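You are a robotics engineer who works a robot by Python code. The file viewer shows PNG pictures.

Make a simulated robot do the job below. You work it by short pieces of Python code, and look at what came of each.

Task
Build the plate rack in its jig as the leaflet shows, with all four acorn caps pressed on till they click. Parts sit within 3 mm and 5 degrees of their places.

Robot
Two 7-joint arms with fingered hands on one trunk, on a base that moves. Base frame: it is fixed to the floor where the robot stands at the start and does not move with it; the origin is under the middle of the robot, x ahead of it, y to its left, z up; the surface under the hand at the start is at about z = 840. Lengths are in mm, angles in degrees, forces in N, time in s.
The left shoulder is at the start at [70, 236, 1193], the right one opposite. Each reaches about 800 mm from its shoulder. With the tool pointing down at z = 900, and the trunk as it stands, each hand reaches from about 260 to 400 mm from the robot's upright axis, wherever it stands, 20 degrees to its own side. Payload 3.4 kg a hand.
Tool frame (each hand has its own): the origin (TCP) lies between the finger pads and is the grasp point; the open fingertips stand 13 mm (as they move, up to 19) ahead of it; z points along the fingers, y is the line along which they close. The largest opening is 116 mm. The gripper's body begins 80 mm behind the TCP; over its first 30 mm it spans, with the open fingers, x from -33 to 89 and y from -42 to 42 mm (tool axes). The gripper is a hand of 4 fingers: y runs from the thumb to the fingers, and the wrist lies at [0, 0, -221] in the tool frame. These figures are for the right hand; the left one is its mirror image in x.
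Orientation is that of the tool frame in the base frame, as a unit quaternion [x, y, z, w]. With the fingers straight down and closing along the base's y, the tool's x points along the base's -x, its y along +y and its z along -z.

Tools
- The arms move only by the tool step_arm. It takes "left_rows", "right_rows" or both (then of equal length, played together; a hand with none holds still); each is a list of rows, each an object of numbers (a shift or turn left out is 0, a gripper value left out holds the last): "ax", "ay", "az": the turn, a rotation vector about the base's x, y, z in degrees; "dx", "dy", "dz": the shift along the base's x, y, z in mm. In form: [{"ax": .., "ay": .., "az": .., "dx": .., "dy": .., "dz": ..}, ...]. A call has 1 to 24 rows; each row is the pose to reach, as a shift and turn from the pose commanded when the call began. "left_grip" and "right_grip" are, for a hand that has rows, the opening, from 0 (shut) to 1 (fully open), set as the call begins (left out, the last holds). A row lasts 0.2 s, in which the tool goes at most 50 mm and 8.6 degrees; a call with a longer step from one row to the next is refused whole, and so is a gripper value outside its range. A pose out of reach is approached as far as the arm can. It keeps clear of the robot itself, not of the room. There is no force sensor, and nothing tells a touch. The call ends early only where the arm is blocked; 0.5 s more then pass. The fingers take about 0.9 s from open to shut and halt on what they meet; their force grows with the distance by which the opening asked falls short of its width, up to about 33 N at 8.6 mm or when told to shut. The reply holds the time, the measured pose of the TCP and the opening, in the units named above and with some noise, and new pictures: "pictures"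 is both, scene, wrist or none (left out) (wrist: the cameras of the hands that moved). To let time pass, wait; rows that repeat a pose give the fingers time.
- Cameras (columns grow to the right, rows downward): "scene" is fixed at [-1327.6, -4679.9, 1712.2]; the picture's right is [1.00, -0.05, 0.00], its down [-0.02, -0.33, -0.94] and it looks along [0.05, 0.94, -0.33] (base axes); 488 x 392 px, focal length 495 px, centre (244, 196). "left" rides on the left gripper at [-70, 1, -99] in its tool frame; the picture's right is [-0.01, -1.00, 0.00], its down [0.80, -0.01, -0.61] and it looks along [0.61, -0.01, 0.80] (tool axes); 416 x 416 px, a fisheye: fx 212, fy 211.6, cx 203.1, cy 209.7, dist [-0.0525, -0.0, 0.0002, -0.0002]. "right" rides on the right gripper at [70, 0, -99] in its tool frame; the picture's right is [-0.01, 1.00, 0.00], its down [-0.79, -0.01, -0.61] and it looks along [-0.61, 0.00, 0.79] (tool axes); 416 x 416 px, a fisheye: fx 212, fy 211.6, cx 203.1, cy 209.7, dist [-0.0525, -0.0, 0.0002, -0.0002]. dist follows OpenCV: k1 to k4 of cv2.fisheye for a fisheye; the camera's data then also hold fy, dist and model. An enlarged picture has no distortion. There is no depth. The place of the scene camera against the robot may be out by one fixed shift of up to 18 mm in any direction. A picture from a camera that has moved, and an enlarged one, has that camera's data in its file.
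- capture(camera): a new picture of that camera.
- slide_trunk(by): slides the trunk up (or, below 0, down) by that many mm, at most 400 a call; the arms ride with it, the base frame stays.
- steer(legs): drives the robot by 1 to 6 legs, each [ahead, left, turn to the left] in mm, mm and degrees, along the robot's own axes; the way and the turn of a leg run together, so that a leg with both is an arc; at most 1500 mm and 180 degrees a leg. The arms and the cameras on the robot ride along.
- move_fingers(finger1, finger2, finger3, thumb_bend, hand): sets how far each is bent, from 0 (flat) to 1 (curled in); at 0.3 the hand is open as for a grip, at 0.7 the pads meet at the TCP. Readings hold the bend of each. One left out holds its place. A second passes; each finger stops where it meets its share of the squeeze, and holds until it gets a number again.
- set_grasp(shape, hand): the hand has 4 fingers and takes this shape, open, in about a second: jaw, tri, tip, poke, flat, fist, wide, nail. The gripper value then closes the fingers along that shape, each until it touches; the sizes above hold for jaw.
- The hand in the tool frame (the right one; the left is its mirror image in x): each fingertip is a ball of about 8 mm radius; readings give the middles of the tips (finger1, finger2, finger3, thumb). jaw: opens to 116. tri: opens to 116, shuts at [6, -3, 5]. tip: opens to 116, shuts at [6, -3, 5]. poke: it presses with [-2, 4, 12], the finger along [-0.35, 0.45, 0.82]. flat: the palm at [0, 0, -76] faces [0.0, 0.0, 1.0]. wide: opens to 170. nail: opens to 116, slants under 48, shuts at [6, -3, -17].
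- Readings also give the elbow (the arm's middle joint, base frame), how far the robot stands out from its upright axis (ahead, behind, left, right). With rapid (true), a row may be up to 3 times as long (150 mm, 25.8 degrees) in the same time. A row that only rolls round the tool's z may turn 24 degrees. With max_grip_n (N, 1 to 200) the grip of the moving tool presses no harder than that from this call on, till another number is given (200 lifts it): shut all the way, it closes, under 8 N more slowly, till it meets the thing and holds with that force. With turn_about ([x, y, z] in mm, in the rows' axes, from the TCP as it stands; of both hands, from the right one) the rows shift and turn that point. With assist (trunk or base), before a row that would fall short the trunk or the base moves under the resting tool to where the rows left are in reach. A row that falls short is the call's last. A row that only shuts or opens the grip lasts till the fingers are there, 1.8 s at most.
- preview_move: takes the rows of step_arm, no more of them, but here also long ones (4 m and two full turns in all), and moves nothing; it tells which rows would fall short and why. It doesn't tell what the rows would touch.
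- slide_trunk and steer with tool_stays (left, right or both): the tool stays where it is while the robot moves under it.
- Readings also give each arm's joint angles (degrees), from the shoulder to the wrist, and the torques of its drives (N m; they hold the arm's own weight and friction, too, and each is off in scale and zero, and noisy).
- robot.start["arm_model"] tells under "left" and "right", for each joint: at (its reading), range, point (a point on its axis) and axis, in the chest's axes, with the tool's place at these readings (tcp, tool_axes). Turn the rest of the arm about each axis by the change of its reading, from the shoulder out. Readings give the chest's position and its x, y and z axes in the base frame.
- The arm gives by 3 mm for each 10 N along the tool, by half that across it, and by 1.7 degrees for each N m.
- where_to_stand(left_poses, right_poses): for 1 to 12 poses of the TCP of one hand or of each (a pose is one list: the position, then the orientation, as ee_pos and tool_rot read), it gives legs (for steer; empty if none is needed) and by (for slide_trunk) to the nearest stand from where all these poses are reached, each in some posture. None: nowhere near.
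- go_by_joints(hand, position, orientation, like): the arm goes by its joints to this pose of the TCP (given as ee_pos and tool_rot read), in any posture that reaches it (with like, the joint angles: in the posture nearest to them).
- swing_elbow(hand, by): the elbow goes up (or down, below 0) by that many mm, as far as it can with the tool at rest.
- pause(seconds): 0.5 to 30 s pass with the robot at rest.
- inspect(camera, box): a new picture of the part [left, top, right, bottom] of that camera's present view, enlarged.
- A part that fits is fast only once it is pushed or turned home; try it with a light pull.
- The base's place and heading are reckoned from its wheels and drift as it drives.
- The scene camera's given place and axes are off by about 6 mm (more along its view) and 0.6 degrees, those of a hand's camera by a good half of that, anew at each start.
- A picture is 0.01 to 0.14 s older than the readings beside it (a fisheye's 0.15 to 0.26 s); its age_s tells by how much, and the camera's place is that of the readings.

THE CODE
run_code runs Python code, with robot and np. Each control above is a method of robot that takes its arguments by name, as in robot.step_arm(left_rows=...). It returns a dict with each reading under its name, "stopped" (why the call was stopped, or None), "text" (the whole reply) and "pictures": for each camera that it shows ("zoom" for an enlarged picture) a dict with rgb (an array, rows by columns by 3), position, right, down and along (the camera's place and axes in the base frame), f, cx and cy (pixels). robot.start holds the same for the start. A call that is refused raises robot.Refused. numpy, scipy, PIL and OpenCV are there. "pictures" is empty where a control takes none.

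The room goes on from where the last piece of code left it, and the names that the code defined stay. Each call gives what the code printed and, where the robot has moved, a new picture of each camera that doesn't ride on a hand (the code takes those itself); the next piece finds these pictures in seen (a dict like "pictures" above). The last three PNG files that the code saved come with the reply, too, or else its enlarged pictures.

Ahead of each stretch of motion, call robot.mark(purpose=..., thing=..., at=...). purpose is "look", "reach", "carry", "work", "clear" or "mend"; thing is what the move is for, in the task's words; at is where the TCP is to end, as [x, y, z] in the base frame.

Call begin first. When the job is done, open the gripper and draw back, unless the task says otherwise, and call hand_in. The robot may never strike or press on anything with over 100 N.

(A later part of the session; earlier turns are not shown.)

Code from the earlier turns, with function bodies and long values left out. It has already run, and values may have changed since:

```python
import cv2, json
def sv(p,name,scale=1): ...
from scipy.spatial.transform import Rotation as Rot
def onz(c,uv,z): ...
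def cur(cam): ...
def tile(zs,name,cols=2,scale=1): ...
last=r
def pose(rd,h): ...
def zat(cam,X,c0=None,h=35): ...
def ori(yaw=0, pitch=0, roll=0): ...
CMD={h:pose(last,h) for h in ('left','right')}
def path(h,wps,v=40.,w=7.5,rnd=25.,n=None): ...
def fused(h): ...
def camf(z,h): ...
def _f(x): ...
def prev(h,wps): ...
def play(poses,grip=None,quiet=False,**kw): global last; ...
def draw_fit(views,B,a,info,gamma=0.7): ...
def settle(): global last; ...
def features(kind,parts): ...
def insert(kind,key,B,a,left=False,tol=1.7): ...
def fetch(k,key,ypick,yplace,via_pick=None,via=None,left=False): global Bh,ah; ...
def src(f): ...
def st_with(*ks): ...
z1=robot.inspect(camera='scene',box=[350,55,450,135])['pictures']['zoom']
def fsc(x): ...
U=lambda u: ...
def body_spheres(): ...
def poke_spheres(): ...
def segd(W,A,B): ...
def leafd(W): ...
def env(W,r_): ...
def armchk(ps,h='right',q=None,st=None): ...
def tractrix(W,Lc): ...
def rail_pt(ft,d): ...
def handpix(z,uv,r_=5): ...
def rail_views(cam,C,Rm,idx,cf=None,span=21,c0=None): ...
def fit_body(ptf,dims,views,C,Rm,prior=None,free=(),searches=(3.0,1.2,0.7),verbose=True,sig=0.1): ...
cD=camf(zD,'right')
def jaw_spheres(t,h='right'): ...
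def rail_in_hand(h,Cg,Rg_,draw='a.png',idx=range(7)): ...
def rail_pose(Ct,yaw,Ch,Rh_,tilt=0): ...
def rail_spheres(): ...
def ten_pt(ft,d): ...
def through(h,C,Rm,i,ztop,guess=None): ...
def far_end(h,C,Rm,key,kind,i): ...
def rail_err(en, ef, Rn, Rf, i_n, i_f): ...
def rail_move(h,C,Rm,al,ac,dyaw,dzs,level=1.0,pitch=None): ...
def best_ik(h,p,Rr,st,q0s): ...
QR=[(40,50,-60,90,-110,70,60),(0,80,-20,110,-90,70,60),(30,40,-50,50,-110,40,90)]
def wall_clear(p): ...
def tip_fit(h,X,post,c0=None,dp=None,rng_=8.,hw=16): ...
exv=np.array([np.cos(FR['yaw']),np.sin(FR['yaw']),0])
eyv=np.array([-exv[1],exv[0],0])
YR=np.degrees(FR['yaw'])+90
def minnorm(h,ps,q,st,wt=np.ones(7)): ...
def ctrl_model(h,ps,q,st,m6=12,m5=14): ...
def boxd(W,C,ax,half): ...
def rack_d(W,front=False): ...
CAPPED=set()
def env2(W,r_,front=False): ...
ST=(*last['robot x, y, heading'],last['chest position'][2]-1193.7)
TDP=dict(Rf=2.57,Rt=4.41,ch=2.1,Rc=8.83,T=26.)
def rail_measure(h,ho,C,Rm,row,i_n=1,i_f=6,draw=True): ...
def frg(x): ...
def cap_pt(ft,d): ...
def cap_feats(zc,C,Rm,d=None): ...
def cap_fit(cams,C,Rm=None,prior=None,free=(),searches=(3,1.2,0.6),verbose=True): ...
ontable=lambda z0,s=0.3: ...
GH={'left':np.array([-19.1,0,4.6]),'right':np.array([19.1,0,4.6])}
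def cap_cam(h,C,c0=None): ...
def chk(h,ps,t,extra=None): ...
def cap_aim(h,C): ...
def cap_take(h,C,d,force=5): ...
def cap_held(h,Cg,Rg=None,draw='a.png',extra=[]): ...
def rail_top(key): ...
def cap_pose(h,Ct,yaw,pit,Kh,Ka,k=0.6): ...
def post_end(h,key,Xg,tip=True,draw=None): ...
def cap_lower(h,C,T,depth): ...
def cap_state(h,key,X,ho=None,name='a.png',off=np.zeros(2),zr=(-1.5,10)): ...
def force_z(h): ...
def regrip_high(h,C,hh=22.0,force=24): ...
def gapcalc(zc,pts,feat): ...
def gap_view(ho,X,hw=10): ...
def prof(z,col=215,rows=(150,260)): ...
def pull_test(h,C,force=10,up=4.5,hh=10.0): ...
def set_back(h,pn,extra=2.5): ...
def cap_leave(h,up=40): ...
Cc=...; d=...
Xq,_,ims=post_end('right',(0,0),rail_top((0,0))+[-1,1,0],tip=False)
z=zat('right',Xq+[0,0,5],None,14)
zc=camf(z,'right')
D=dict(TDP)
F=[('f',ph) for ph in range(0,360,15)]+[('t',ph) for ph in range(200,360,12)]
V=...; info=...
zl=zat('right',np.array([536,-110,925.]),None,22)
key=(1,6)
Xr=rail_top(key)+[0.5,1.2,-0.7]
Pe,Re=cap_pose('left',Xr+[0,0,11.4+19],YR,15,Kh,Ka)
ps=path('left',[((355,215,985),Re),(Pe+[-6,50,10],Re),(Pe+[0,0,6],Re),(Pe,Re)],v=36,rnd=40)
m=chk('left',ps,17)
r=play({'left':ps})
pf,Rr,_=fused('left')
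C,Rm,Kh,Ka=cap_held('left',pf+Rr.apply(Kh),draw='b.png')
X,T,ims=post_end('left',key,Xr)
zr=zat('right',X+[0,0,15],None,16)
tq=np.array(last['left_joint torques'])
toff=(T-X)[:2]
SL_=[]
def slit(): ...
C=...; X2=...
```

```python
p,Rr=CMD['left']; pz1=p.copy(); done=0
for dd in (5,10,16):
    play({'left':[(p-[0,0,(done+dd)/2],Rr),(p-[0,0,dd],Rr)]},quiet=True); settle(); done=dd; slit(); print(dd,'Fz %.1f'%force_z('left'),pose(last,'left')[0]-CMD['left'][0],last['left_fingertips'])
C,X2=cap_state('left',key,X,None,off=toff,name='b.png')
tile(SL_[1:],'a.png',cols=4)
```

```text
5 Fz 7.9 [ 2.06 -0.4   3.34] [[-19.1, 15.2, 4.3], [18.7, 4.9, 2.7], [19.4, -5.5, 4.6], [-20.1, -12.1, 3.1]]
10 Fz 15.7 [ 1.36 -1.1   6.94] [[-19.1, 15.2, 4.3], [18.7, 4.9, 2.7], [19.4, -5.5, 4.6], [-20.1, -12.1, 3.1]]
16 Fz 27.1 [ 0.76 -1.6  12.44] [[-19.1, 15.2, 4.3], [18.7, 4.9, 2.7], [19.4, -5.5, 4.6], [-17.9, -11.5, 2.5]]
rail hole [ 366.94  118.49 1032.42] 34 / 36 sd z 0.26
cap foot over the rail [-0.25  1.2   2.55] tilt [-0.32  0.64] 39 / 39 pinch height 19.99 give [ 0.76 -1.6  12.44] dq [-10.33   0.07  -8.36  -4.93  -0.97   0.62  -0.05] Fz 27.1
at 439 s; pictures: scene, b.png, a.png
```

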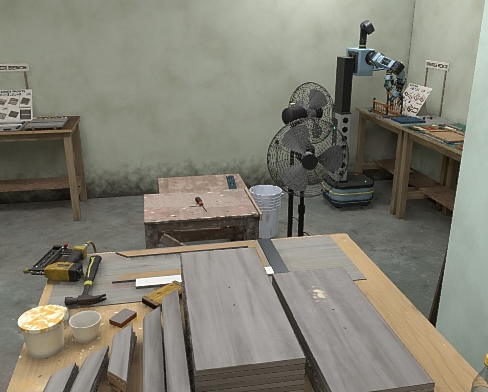

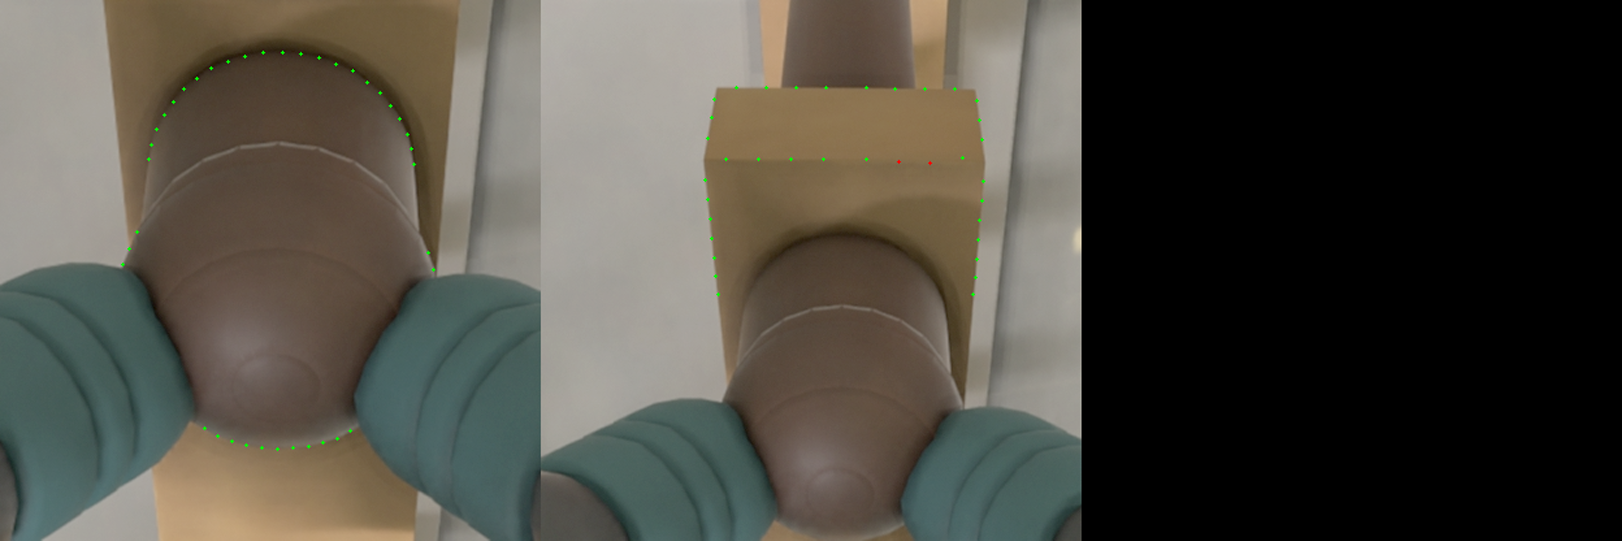

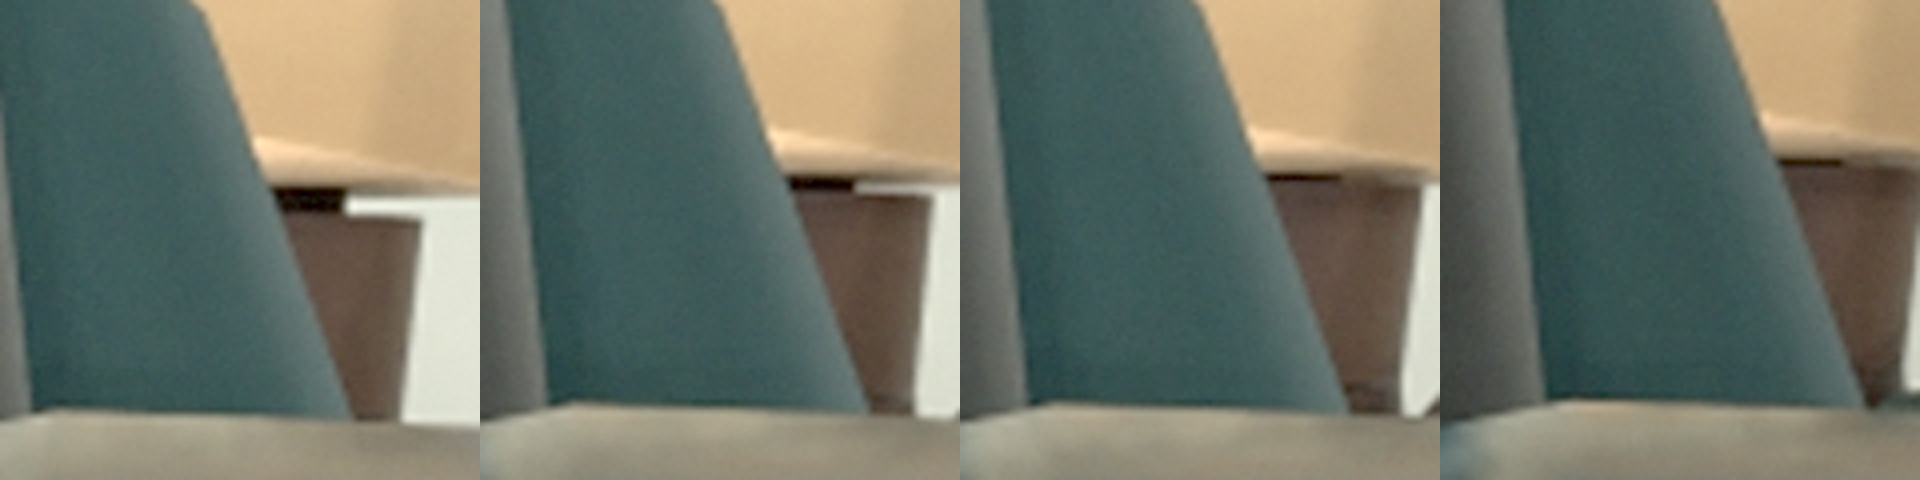

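```python
play({'left':[(p-[0,0,d_],Rr) for d_ in (19,23,27)]},quiet=True); settle(); slit(); print('Fz %.1f'%force_z('left'),pose(last,'left')[0]-CMD['left'][0],last['left_fingertips'])
C,X2=cap_state('left',key,X,None,off=toff,name='b.png')
robot.mark(purpose='work',thing='light pull on the acorn cap',at=(pose(last,'left')[0]-[0,0,8]).round().tolist())
pn=pull_test('left',C,up=3.0); slit()
C,X3=cap_state('left',key,X2+[0,0,1],None,off=toff,name='c.png'); print('rail rose',X3-X2)
tile(SL_[3:],'a.png',cols=4)
```

```text
Fz 46.8 [-1.14 -2.5  22.24] [[-19.2, 14.7, 3.0], [18.7, 4.9, 2.7], [19.4, -5.5, 4.6], [-17.9, -11.5, 2.5]]
rail hole [ 365.38  118.5  1031.67] 36 / 36 sd z 0.25
cap foot over the rail [-0.6   0.93  2.44] tilt [-0.4   0.43] 39 / 39 pinch height 18.24 give [-1.14 -2.5  22.24] dq [-17.98   0.3  -14.58  -8.22  -1.3    1.19  -0.02] Fz 46.8
rail hole [ 367.21  117.99 1035.43] 35 / 36 sd z 0.24
cap foot over the rail [-0.07  1.12  1.86] tilt [ 0.22 -0.87] 44 / 44 pinch height 9.95 give [ 1.76 -0.9  -0.46] dq [ 0.45 -0.38  0.23  0.15 -0.03 -0.01 -0.01] Fz -1.0
rail rose [ 1.83 -0.5   3.76]
at 447 s; pictures: scene, b.png, c.png, a.png
```

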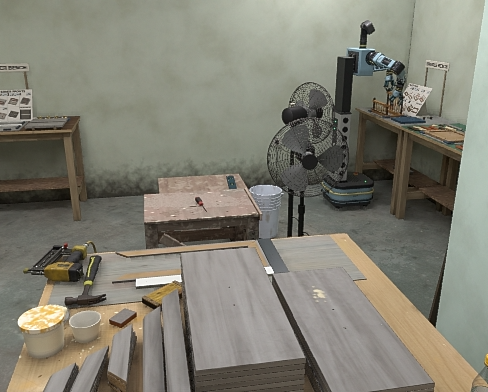

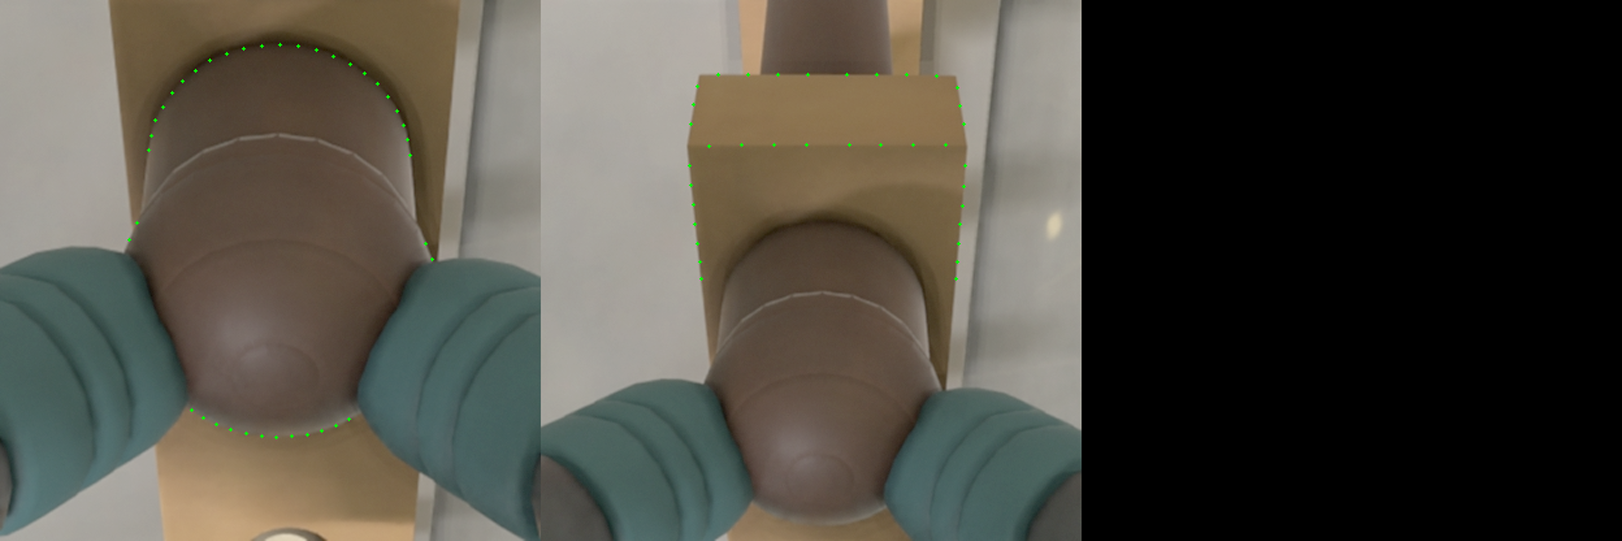

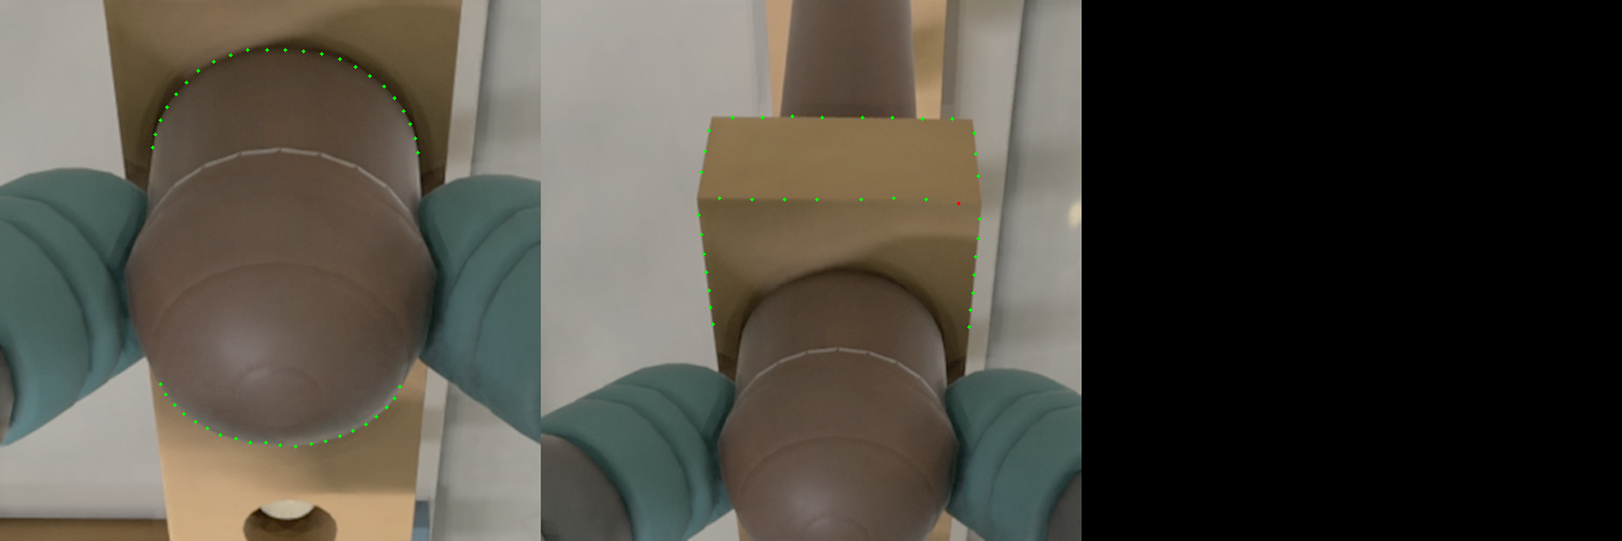

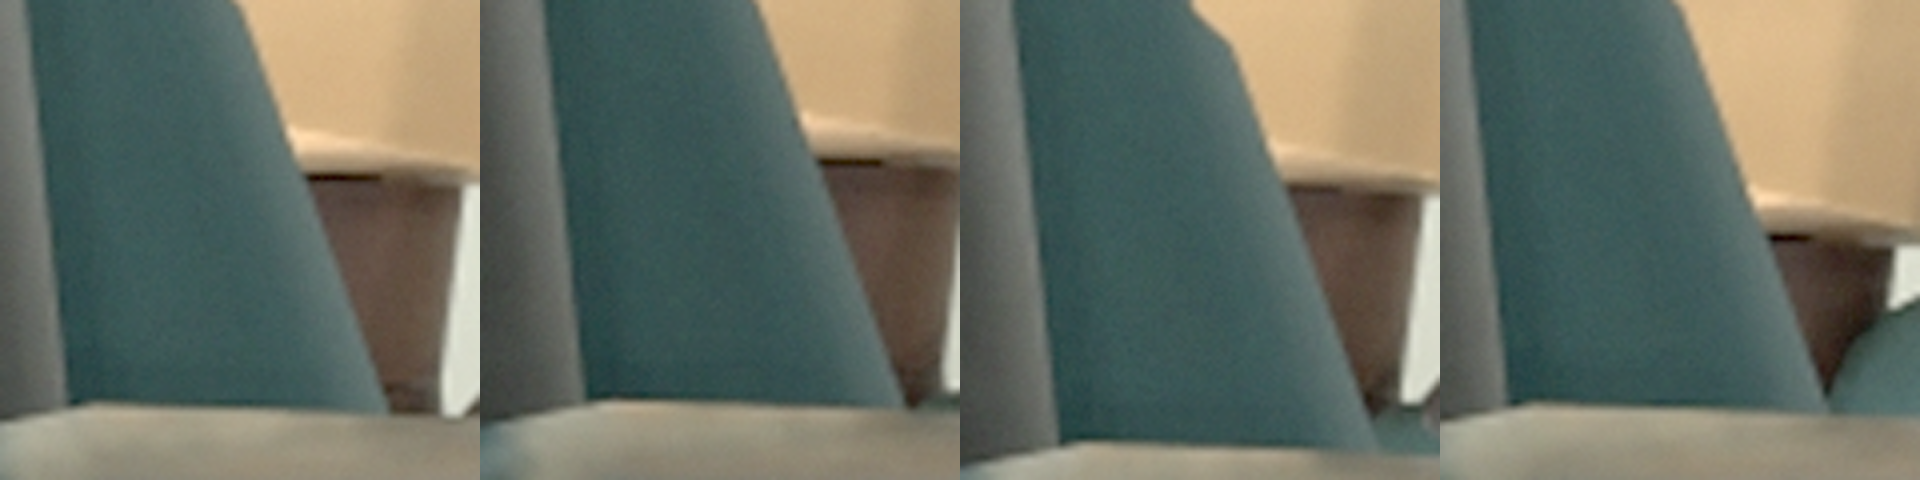

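```python
set_back('left',pn,3.0); cap_leave('left'); CAPPED.add((1,6)); settle(); slit()
C_,X4=cap_state('left',key,X2,None,off=toff,name='b.png'); print('rail height against before',X4-X2); tile(SL_[3:4]+SL_[-1:],'a.png',cols=2)
cr=cur('right'); Ca=np.array([577,-297,840.6]); Cb=np.array([677,-232,840.6])
Ca,_,i1,im1=cap_fit([cap_cam('right',Ca,cr)],Ca,prior=ontable(840.6,0.3),searches=(6,3,1.5,1)); Cb,_,i2,im2=cap_fit([cap_cam('right',Cb,cr)],Cb,prior=ontable(840.6,0.3),searches=(8,4,2,1)); tile(im1+im2,'c.png')
SR=jaw_spheres(27)
for nm,Cq,opts in (('a',Ca,[(45,-20),(35,-25),(60,-20)]),('b',Cb,[(25,-30),(35,-30),(35,-25),(45,-25),(25,-35)])):
    for y,pt in opts:
        Rr=ori(y,pt); P=Cq+[0,0,9]-Rr.apply(GH['right']); W=P+Rr.apply(SR[:,:3]); o=[]
        for dz in (189,130,90,50):
            b=best_ik('right',P,Rr,ST[:3]+(dz,),QR); o.append('%d: %.0f/%.0f(j%d)'%(dz,b[1],b[2],b[3]))
        print(nm,y,pt,o,'leaf',round((leafd(W)-SR[:,3]).min()),'holder',round((boxd(W,np.array([403,-365,850.]),[exv,eyv,[0,0,1.]],[125,108,10])-SR[:,3]).min()),'plate',round((boxd(W,np.array([600,-100,842.]),[exv,eyv,[0,0,1.]],[96,102,2])-SR[:,3]).min()))
for pt in (-25,-30):
    Rr=ori(YR,pt)
    print(pt,[(k,dz,'%.0f/%.0f(j%d)'%best_ik('right',rail_top(k)+[0,0,zz]-Rr.apply(GH['right']),Rr,ST[:3]+(dz,),QR)[1:4]) for k in ((1,0),(0,0)) for dz in (189,90) for zz in (50,)])
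```

```text
rail hole [ 366.44  119.08 1031.5 ] 36 / 36 sd z 0.30
cap foot over the rail [-0.36  1.14  2.77] tilt [-0.1   0.71] 58 / 58 pinch height 47.86 give [ 1.06 -0.1   0.74] dq [ 0.24 -0.81  0.03 -0.27 -0.03  0.02  0.  ] Fz -0.3
rail height against before [ 1.06  0.58 -0.16]
cap [ 579.56 -292.84  840.21] tilt [-0.01 -0.01] 60 / 60 base pts 26 {} sd [0.37 0.17 0.27] [0.11 0.11]
cap [ 668.78 -217.84  840.61] tilt [ 0.01 -0.01] 15 / 18 base pts 0 {} sd [0.59 0.33 0.3 ] [0.11 0.11]
a 45 -20 ['189: 0/23(j4)', '130: 0/49(j4)', '90: 0/57(j2)', '50: 0/59(j6)'] leaf 17 holder 23 plate 38
a 35 -25 ['189: 0/39(j4)', '130: 0/53(j5)', '90: 0/52(j5)', '50: 0/52(j5)'] leaf 18 holder 23 plate 43
a 60 -20 ['189: 8/18(j4)', '130: 0/43(j4)', '90: 0/53(j4)', '50: 0/56(j6)'] leaf 22 holder 18 plate 37
b 25 -30 ['189: 417/0(j2)', '130: 649/0(j1)', '90: 7/16(j4)', '50: 0/30(j4)'] leaf -8 holder 62 plate -3
b 35 -30 ['189: 391/37(j6)', '130: 199/4(j4)', '90: 18/26(j4)', '50: 0/24(j4)'] leaf -11 holder 67 plate -3
b 35 -25 ['189: 473/0(j2)', '130: 174/21(j4)', '90: 199/2(j4)', '50: 13/25(j4)'] leaf -5 holder 77 plate -3
b 45 -25 ['189: 493/0(j2)', '130: 667/0(j1)', '90: 665/0(j1)', '50: 22/0(j4)'] leaf -5 holder 83 plate -2
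b 25 -35 ['189: 107/39(j4)', '130: 25/24(j4)', '90: 0/27(j4)', '50: 0/41(j4)'] leaf -14 holder 52 plate -3
-25 [((1, 0), 189, '0/39(j4)'), ((1, 0), 90, '0/36(j4)'), ((0, 0), 189, '0/15(j4)'), ((0, 0), 90, '0/5(j4)')]
-30 [((1, 0), 189, '0/38(j4)'), ((1, 0), 90, '0/35(j4)'), ((0, 0), 189, '0/14(j4)'), ((0, 0), 90, '0/5(j4)')]
at 450 s; pictures: scene, b.png, a.png, c.png
```

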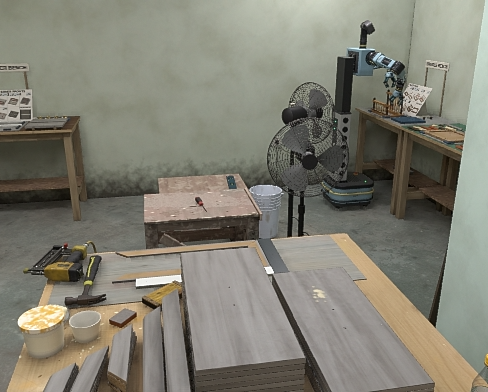

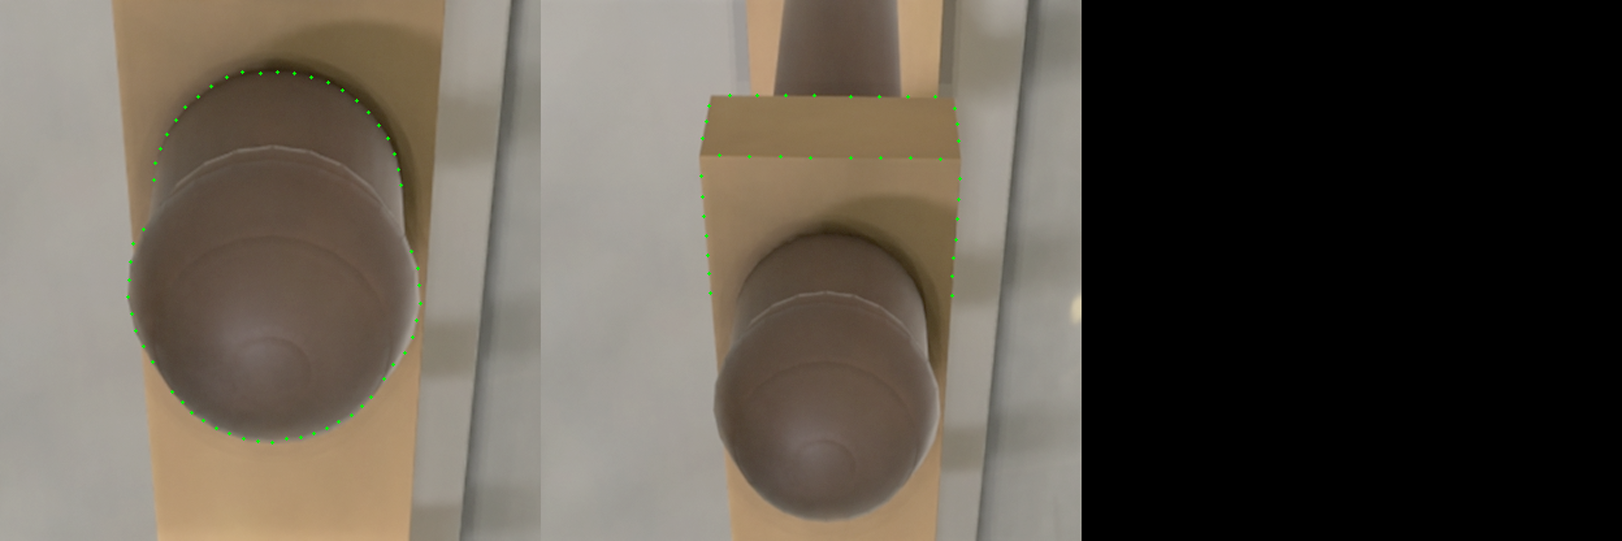

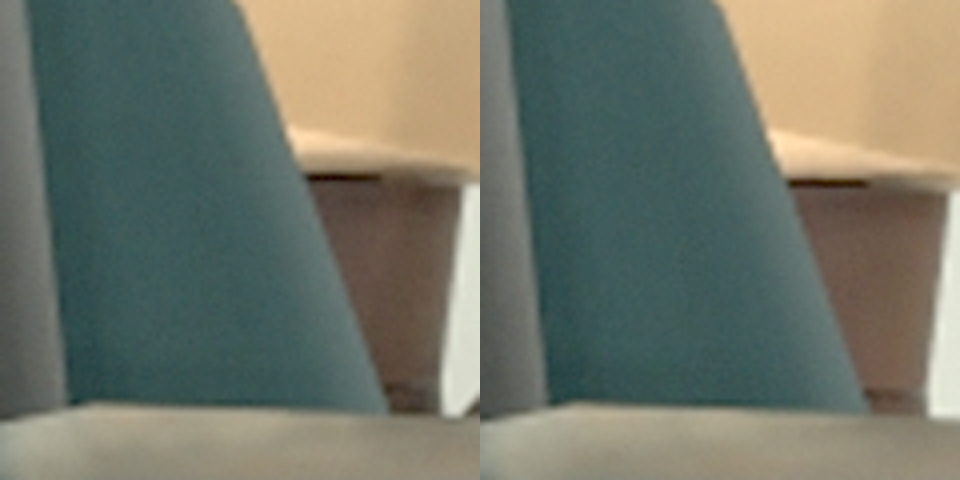

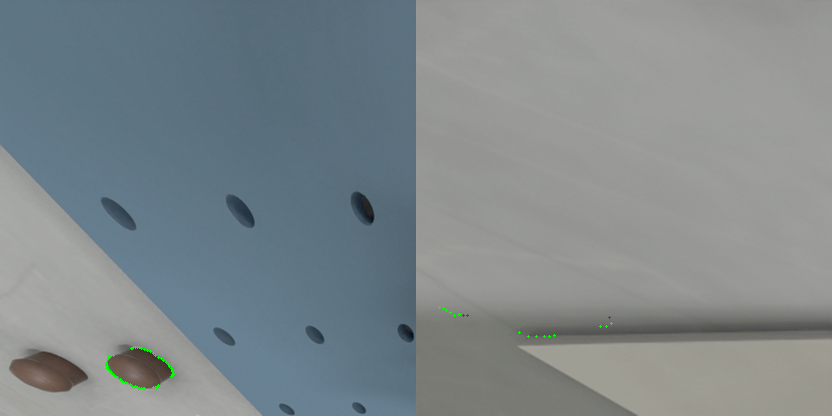

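```python
zc_=cap_cam('right',Ca,cr); Cb=onz(zc_[1],np.array([50,371.]),853); Cb[2]=840.6
Cb,_,i2,im2=cap_fit([zc_],Cb,prior=ontable(840.6,0.3),searches=(5,3,1.5,1))
for y,pt in [(45,-25),(55,-25),(65,-25),(55,-20),(70,-20),(55,-15),(75,-15)]:
    Rr=ori(y,pt); P=Cb+[0,0,9]-Rr.apply(GH['right']); W=P+Rr.apply(SR[:,:3]); o=[]
    for st in (ST[:3]+(20,),(60,-200,12,189),(90,-200,15,189),(110,-180,18,189)):
        b=best_ik('right',P,Rr,st,QR); o.append('%.0f/%.0f(j%d)'%(b[1],b[2],b[3]))
    print('b',y,pt,o,'leaf',round((leafd(W)-SR[:,3]).min()),'plate',round((boxd(W,np.array([600,-100,842.]),[exv,eyv,[0,0,1.]],[96,102,2])-SR[:,3]).min()),'wall',env(W,SR[:,3])['wall'])
for y,pt in [(45,-20),(50,-22),(55,-25),(65,-25),(40,-25)]:
    Rr=ori(y,pt); P=Ca+[0,0,9]-Rr.apply(GH['right']); W=P+Rr.apply(SR[:,:3]); b=best_ik('right',P,Rr,ST,QR)
    print('a',y,pt,'%.0f/%.0f(j%d)'%b[1:4],'leaf',round((leafd(W)-SR[:,3]).min()),'holder',round((boxd(W,np.array([403,-365,850.]),[exv,eyv,[0,0,1.]],[125,108,10])-SR[:,3]).min()),prev('right',[(P+[0,0,60],Rr),(P,Rr)])[:60])
```

```text
cap [ 651.07 -280.89  840.41] tilt [0.01 0.01] 70 / 70 base pts 26 {} sd [0.46 0.19 0.26] [0.11 0.11]
b 45 -25 ['0/39(j4)', '0/52(j5)', '0/42(j5)', '0/36(j5)'] leaf 47 plate 39 wall 98.4
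b 55 -25 ['0/31(j4)', '0/52(j4)', '0/52(j5)', '0/47(j5)'] leaf 52 plate 38 wall 94.1
b 65 -25 ['1/9(j4)', '0/47(j4)', '0/60(j5)', '0/57(j5)'] leaf 50 plate 38 wall 91.2
b 55 -20 ['0/11(j4)', '0/48(j4)', '0/52(j5)', '0/48(j5)'] leaf 48 plate 36 wall 90.8
b 70 -20 ['16/34(j4)', '0/41(j4)', '0/59(j2)', '0/58(j5)'] leaf 49 plate 36 wall 87.9
b 55 -15 ['15/31(j4)', '0/42(j4)', '0/54(j5)', '0/49(j5)'] leaf 40 plate 34 wall 87.5
b 75 -15 ['37/0(j4)', '0/34(j4)', '0/56(j2)', '0/58(j5)'] leaf 45 plate 34 wall 85.9
a 45 -20 0/22(j4) leaf 17 holder 23 every row is in reach
a 50 -22 0/22(j4) leaf 19 holder 20 every row is in reach
a 55 -25 0/23(j4) leaf 23 holder 17 every row is in reach
a 65 -25 9/19(j4) leaf 29 holder 15 right hand would fall short: row 2 (row 2: the arm is stretc
a 40 -25 0/36(j4) leaf 19 holder 22 every row is in reach
at 450 s; pictures: scene, 2746_zoom.png
```

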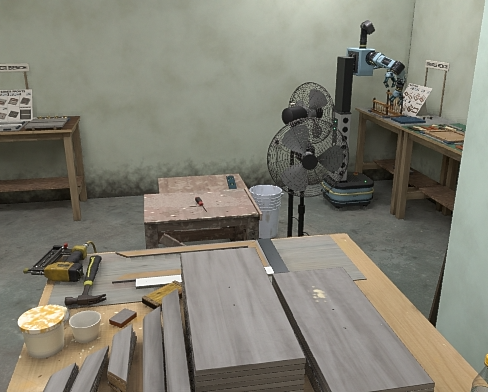

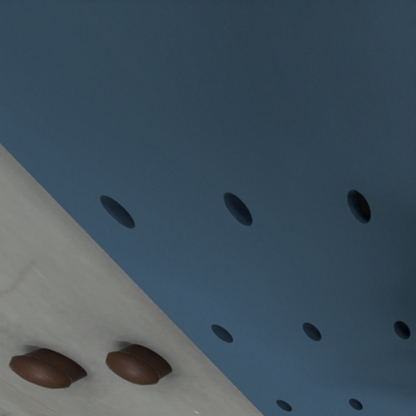

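```python
zn=robot.inspect(camera='scene',box=[350,55,450,135])['pictures']['zoom']
tile([z1['rgb'][250:360,300:460],zn['rgb'][250:360,300:460]],'a.png',scale=5)
print('at t=328',onz(cD,U((1150,690)),852))
sv(cur('right'),'b.png',2)
```

```text
at t=328 [ 646.61 -286.26  852.  ]
at 450 s; pictures: a.png, b.png
```

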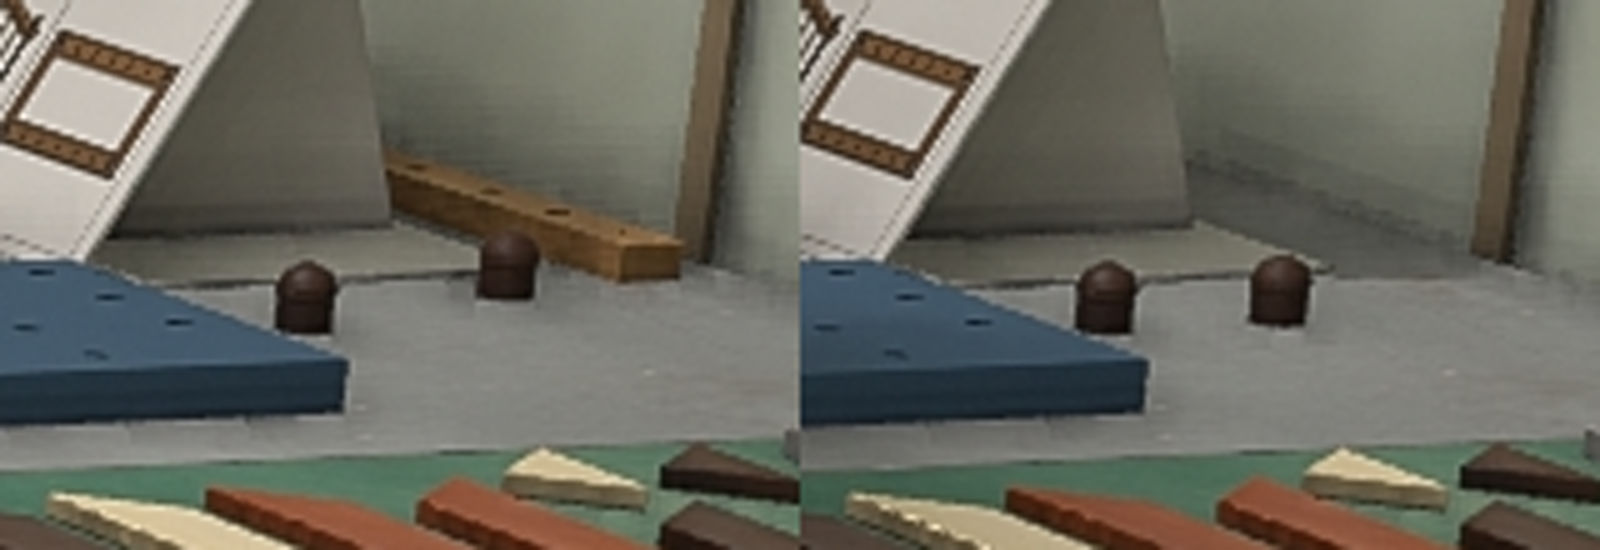

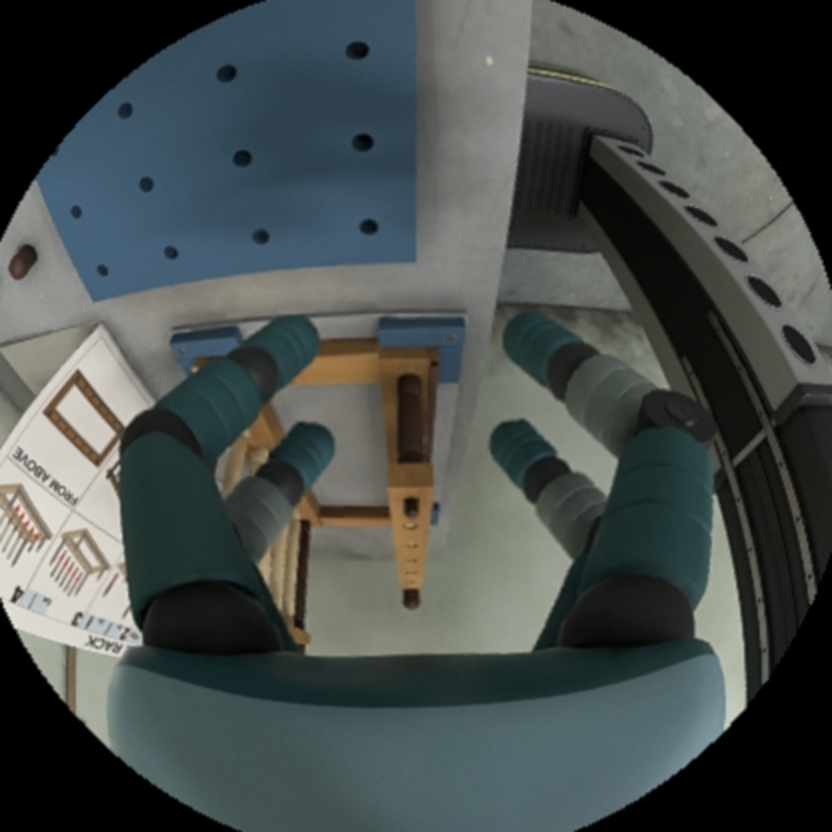

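```python
CAPS={'a':tuple(Ca[:2]),'b':tuple(Cb[:2])}
Ra=ori(44,-24); Pg=Ca+[0,0,9]-Ra.apply(GH['right'])
ps=path('right',[((430,-345,965),ori(70,-22)),(Pg+[-15,-25,62],Ra),(Pg+[0,0,27],Ra)],v=38,rnd=45); m=chk('right',ps,30)
print('cap b',min(env(p+Rr.apply(SR[:,:3]),SR[:,3])['capb'] for p,Rr in ps+[(Pg,Ra)]))
pl=path('left',[((342,245,1085),ori(YR,19))],n=len(ps)); ml=chk('left',pl,27)
assert min(m.values())>12 and min(ml.values())>12
robot.mark(purpose='reach',thing='acorn cap',at=Pg.round().tolist())
r=play({'right':ps,'left':pl},{'right':0.33}); settle(); print('elbow',wall_clear(np.array(r['left_elbow'])))
Ca,d=cap_aim('right',Ca)
```

```text
11 rows (np.float64(37.9), np.float64(7.2)) {'wall': 739.1, 'leaf': 19.5, 'rack': 98.0, 'tray': 473.6} elbow None | every row is in reach
cap b 8.2
11 rows (np.float64(15.8), np.float64(0.5)) {'wall': 112.4, 'leaf': 173.0, 'rack': 22.8, 'tray': 193.9} elbow 107 | every row is in reach
t 453.6 stopped None
right [ 592.  -280.3  887.1] ypr [ 44.22 -24.03  -0.04] w 36.6 q [54.0, 28.0, -79.0, 46.0, -101.0, 40.0, 70.0] elbow [279.8, -454.0, 1235.9]
left [ 341.8  246.  1085. ] ypr [98.18 18.92  0.21] w 40.0 q [31.0, 66.0, -31.0, 96.0, -92.0, 88.0, 17.0] elbow [26.2, 331.7, 1290.3]
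  meas-cmd [ 1.23  1.72 -1.09] [-0.01 -0.05  0.2 ] tips [[18.8, 27.8, 4.6], [-19.1, 27.5, 5.1], [-19.2, -26.8, 5.3], [18.4, -27.1, 4.6]]
  meas-cmd [-0.2  1.   0. ] [ 0.05  0.21 -0.08] tips [[-18.9, 27.8, 3.8], [18.7, 26.9, 3.7], [18.8, -26.8, 3.9], [-18.8, -26.9, 3.8]]
elbow 106.88832000000002
cap [ 577.74 -292.81  840.43] tilt [-0.01  0.04] 57 / 57 base pts 23 {} sd [0.09 0.09 0.14] [0.11 0.11]
to go [ -2.88  -0.87 -26.04]
at 454 s; pictures: scene, a.png
```

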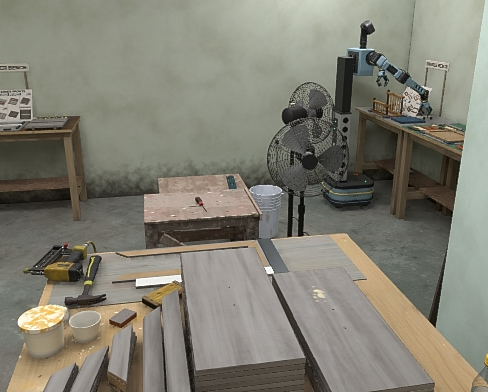

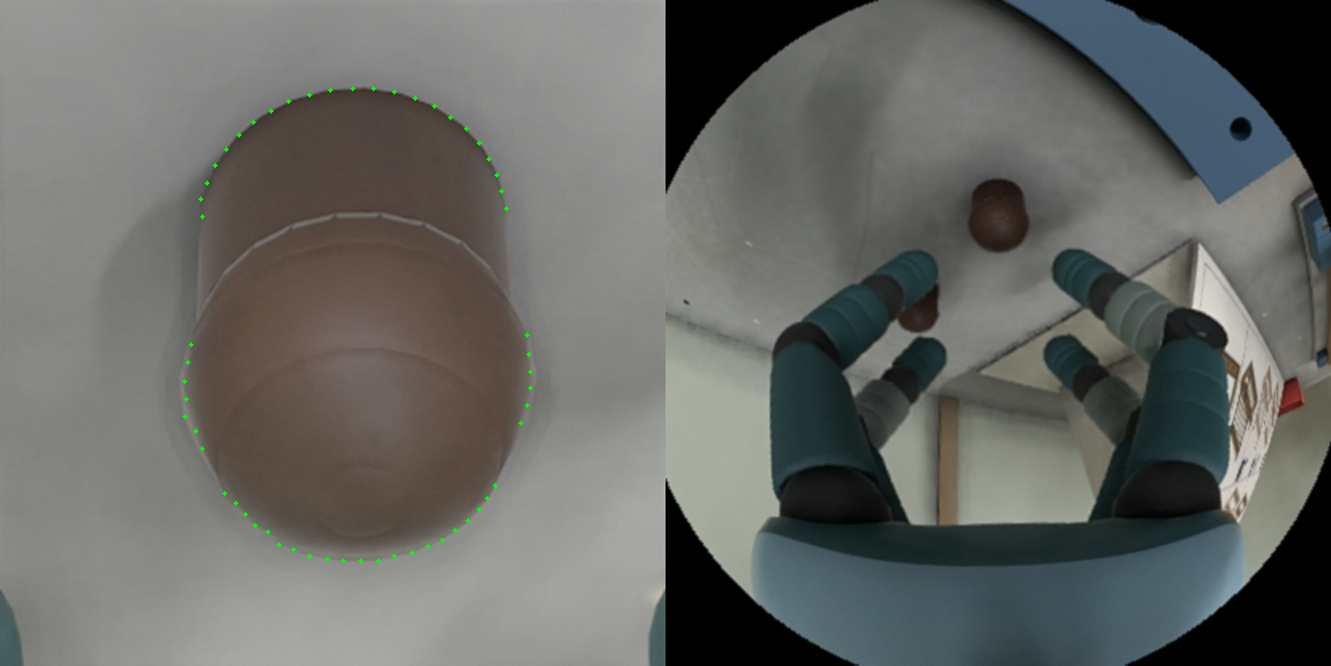

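```python
C,Rm,Kh,Ka=cap_take('right',Ca,d)
key=(0,0); Xr=rail_top(key)+[0,1.5,0.2]
Pe,Re=cap_pose('right',Xr+[0,0,11.4+17],YR,-24,Kh,Ka)
ps=path('right',[((500,-315,955),ori(55,-24)),(Pe+[40,-80,12],Re),(Pe+[0,0,6],Re),(Pe,Re)],v=38,rnd=45); m=chk('right',ps,17)
assert min(m.values())>12
robot.mark(purpose='carry',thing='acorn cap',at=(Pe-[0,0,28]).round().tolist())
r=play({'right':ps}); settle()
pf,Rr,_=fused('right'); C,Rm,Kh,Ka=cap_held('right',pf+Rr.apply(Kh),draw='b.png')
X,T,ims=post_end('right',key,Xr); zr=zat('left',X+[0,0,15],None,16); tile(ims+[zr],'c.png',cols=3,scale=1.3); print('cap foot from the tip',C-T)
```

```text
cap [ 577.58 -292.82  840.57] tilt [-0.01  0.02] 55 / 55 base pts 23 {} sd [0.08 0.09 0.1 ] [0.11 0.11]
to go [-1.15 -0.47 -0.15]
away -1.155425847638309 side 0.46555302633939544
t 458.5 stopped None
right [ 589.5 -281.6  889.2] ypr [ 44.12 -23.79  -0.31] w 10.9 q [53.0, 29.0, -79.0, 49.0, -102.0, 40.0, 72.0] elbow [277.7, -463.5, 1236.0]
  meas-cmd [ 1.62  1.29 -2.94] [-0.35 -0.04  0.  ] tips [[18.4, 17.0, 4.2], [-18.9, 6.2, 3.3], [-19.8, -5.9, 4.3], [18.6, -15.6, 4.8]]
cap [ 576.8  -293.86  869.2 ] tilt [-0.64  0.47] 46 / 46 base pts 23 {} sd [0.1  0.1  0.13] [0.8  0.77]
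held: pinch height 8.43 away -1.57 side 0.62; tilt away -0.1 side 0.6
14 rows (np.float64(34.6), np.float64(6.9)) {'wall': 608.6, 'leaf': 34.7, 'rack': 21.2, 'tray': 411.4} elbow None | every row is in reach
t 463.1 stopped None
right [ 267.3 -167.5 1005.2] ypr [ 98.12 -23.66   0.37] w 11.2 q [52.0, 51.0, -89.0, 126.0, -120.0, 59.0, 77.0] elbow [238.3, -556.8, 1269.2]
  meas-cmd [ 1.03  1.67 -1.2 ] [-0.15 -0.05  0.09] tips [[18.4, 17.0, 4.2], [-18.9, 7.2, 3.7], [-19.8, -5.9, 4.3], [18.6, -15.6, 4.8]]
cap [ 269.39 -185.8   983.59] tilt [-0.64  0.2 ] 46 / 46 base pts 24 {} sd [0.06 0.14 0.13] [1.09 0.36]
held: pinch height 8.65 away -1.57 side 0.22; tilt away 0.3 side 0.9
rail hole [ 267.43 -186.55  958.23] 36 / 36 sd z 0.27
post tip [ 267.27 -187.23  969.64] from the hole [-0.16 -0.68] 44 / 45
cap foot from the tip [ 2.12  1.43 13.95]
at 464 s; pictures: scene, a.png, b.png, c.png
```

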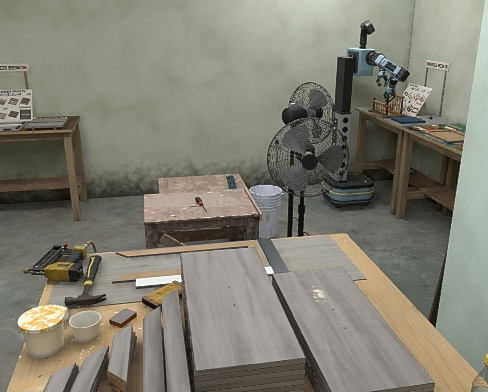

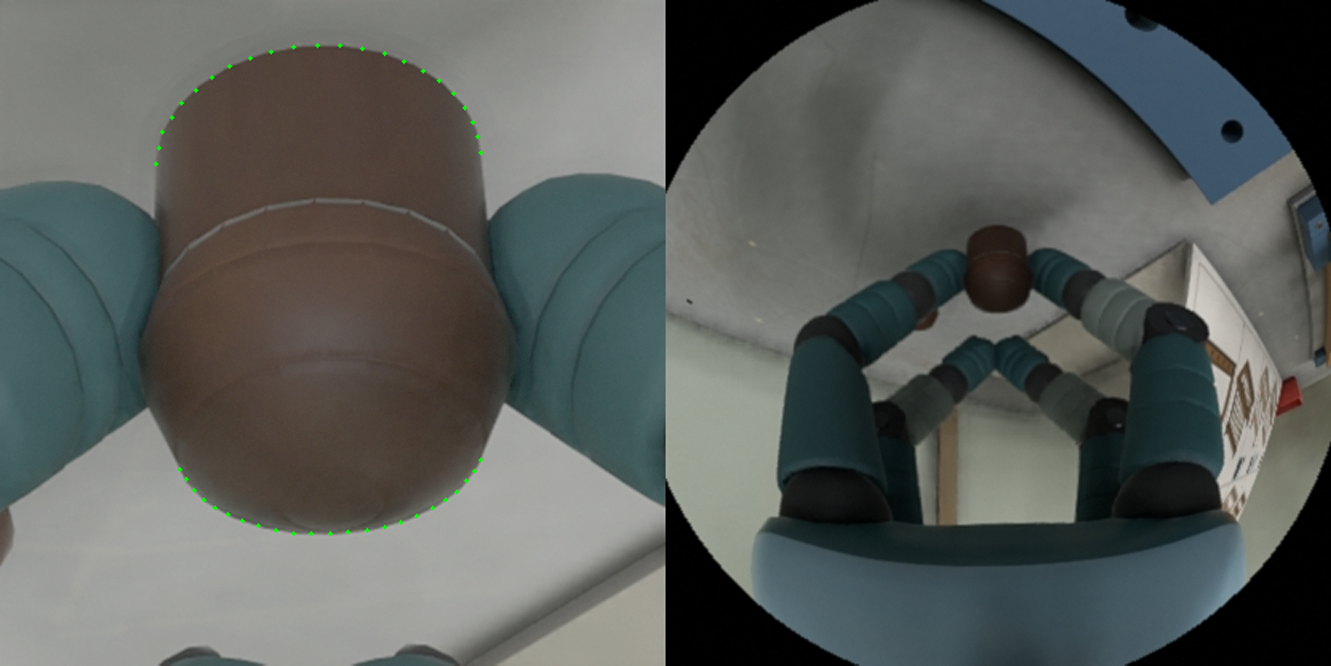

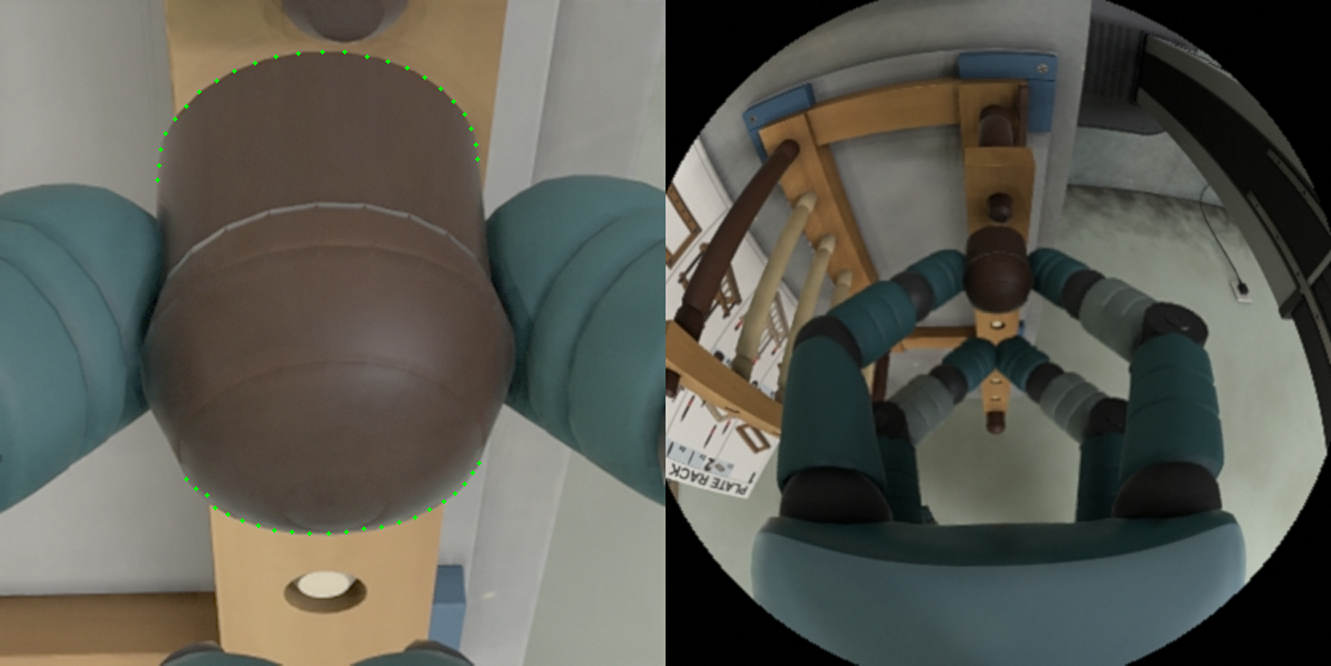

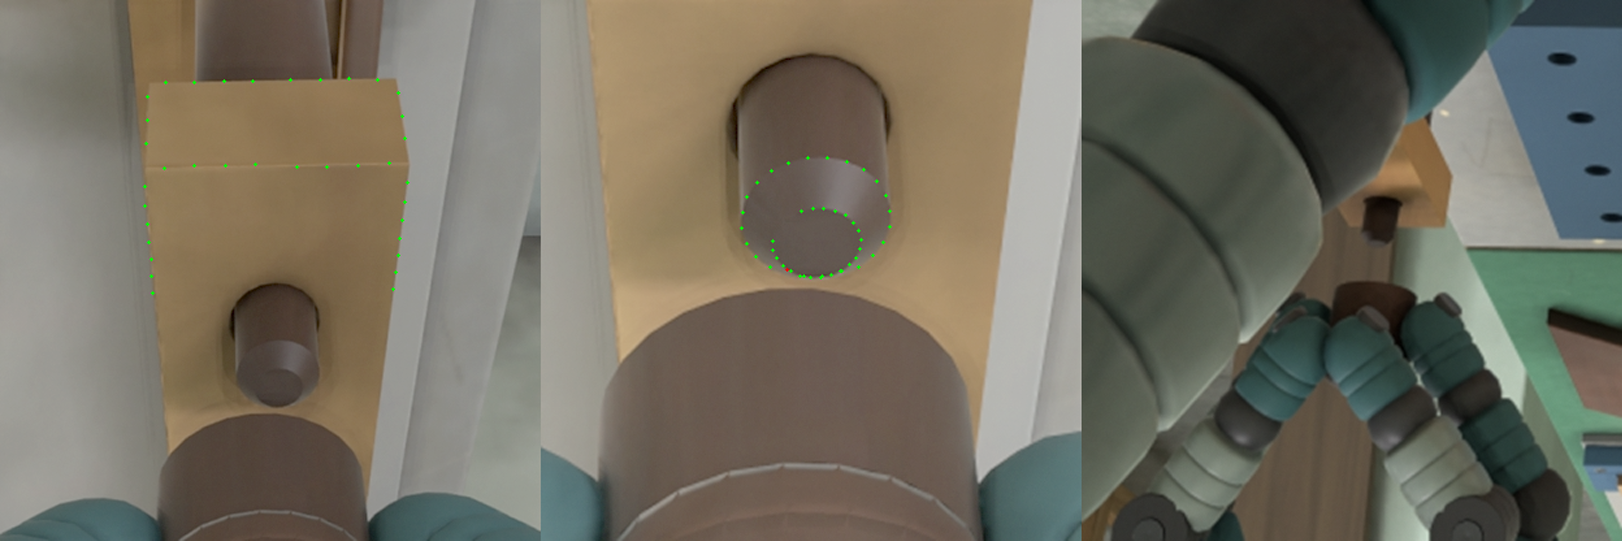

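```python
def cap_on(h,ho,key,C,X,T):
    global tq,toff
    tq=np.array(last[h+'_joint torques']); toff=(T-X)[:2]
    robot.mark(purpose='work',thing='acorn cap onto its post',at=(CMD[h][0]-[0,0,C[2]-X[2]]).round().tolist())
    cap_lower(h,C,T,8); C,X2=cap_state(h,key,X,ho,off=toff,name='a.png',zr=(-1.5,13))
    if C[2]-X2[2]>6 or np.hypot(*(C-X2)[:2])>2: print('STOP: not on the tenon'); return None
    regrip_high(h,C); p,Rr=CMD[h]
    play({h:[(p-[0,0,d],Rr) for d in (2,6,10,13,16)]},quiet=True); settle()
    return cap_state(h,key,X2,ho,off=toff,name='b.png')
res=cap_on('right','left',key,C,X,T); print(last['right_fingertips'])
```

```text
rail hole [ 267.47 -186.57  957.39] 35 / 36 sd z 0.22
cap foot over the rail [ 0.49 -1.42  4.39] tilt [-0.82 -1.  ] 46 / 46 pinch height 8.55 give [ 1.85  0.8  -1.95] dq [-0.11  0.41 -0.05  0.17  0.01  0.05  0.02] Fz 0.2
rail hole [ 267.81 -187.2   956.76] 36 / 36 sd z 0.24
cap foot over the rail [ 0.61 -0.68  0.22] tilt [ 0.38 -0.11] 34 / 34 pinch height 24.12 give [ 0.87  0.04 11.2 ] dq [-8.87  3.86 -9.63 -8.15 -0.53  2.68  0.07] Fz 35.5
[[18.4, 9.8, 1.2], [-18.4, 7.4, 4.7], [-19.1, -4.0, 5.3], [17.9, -11.8, 1.9]]
at 471 s; pictures: scene, a.png, b.png
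```

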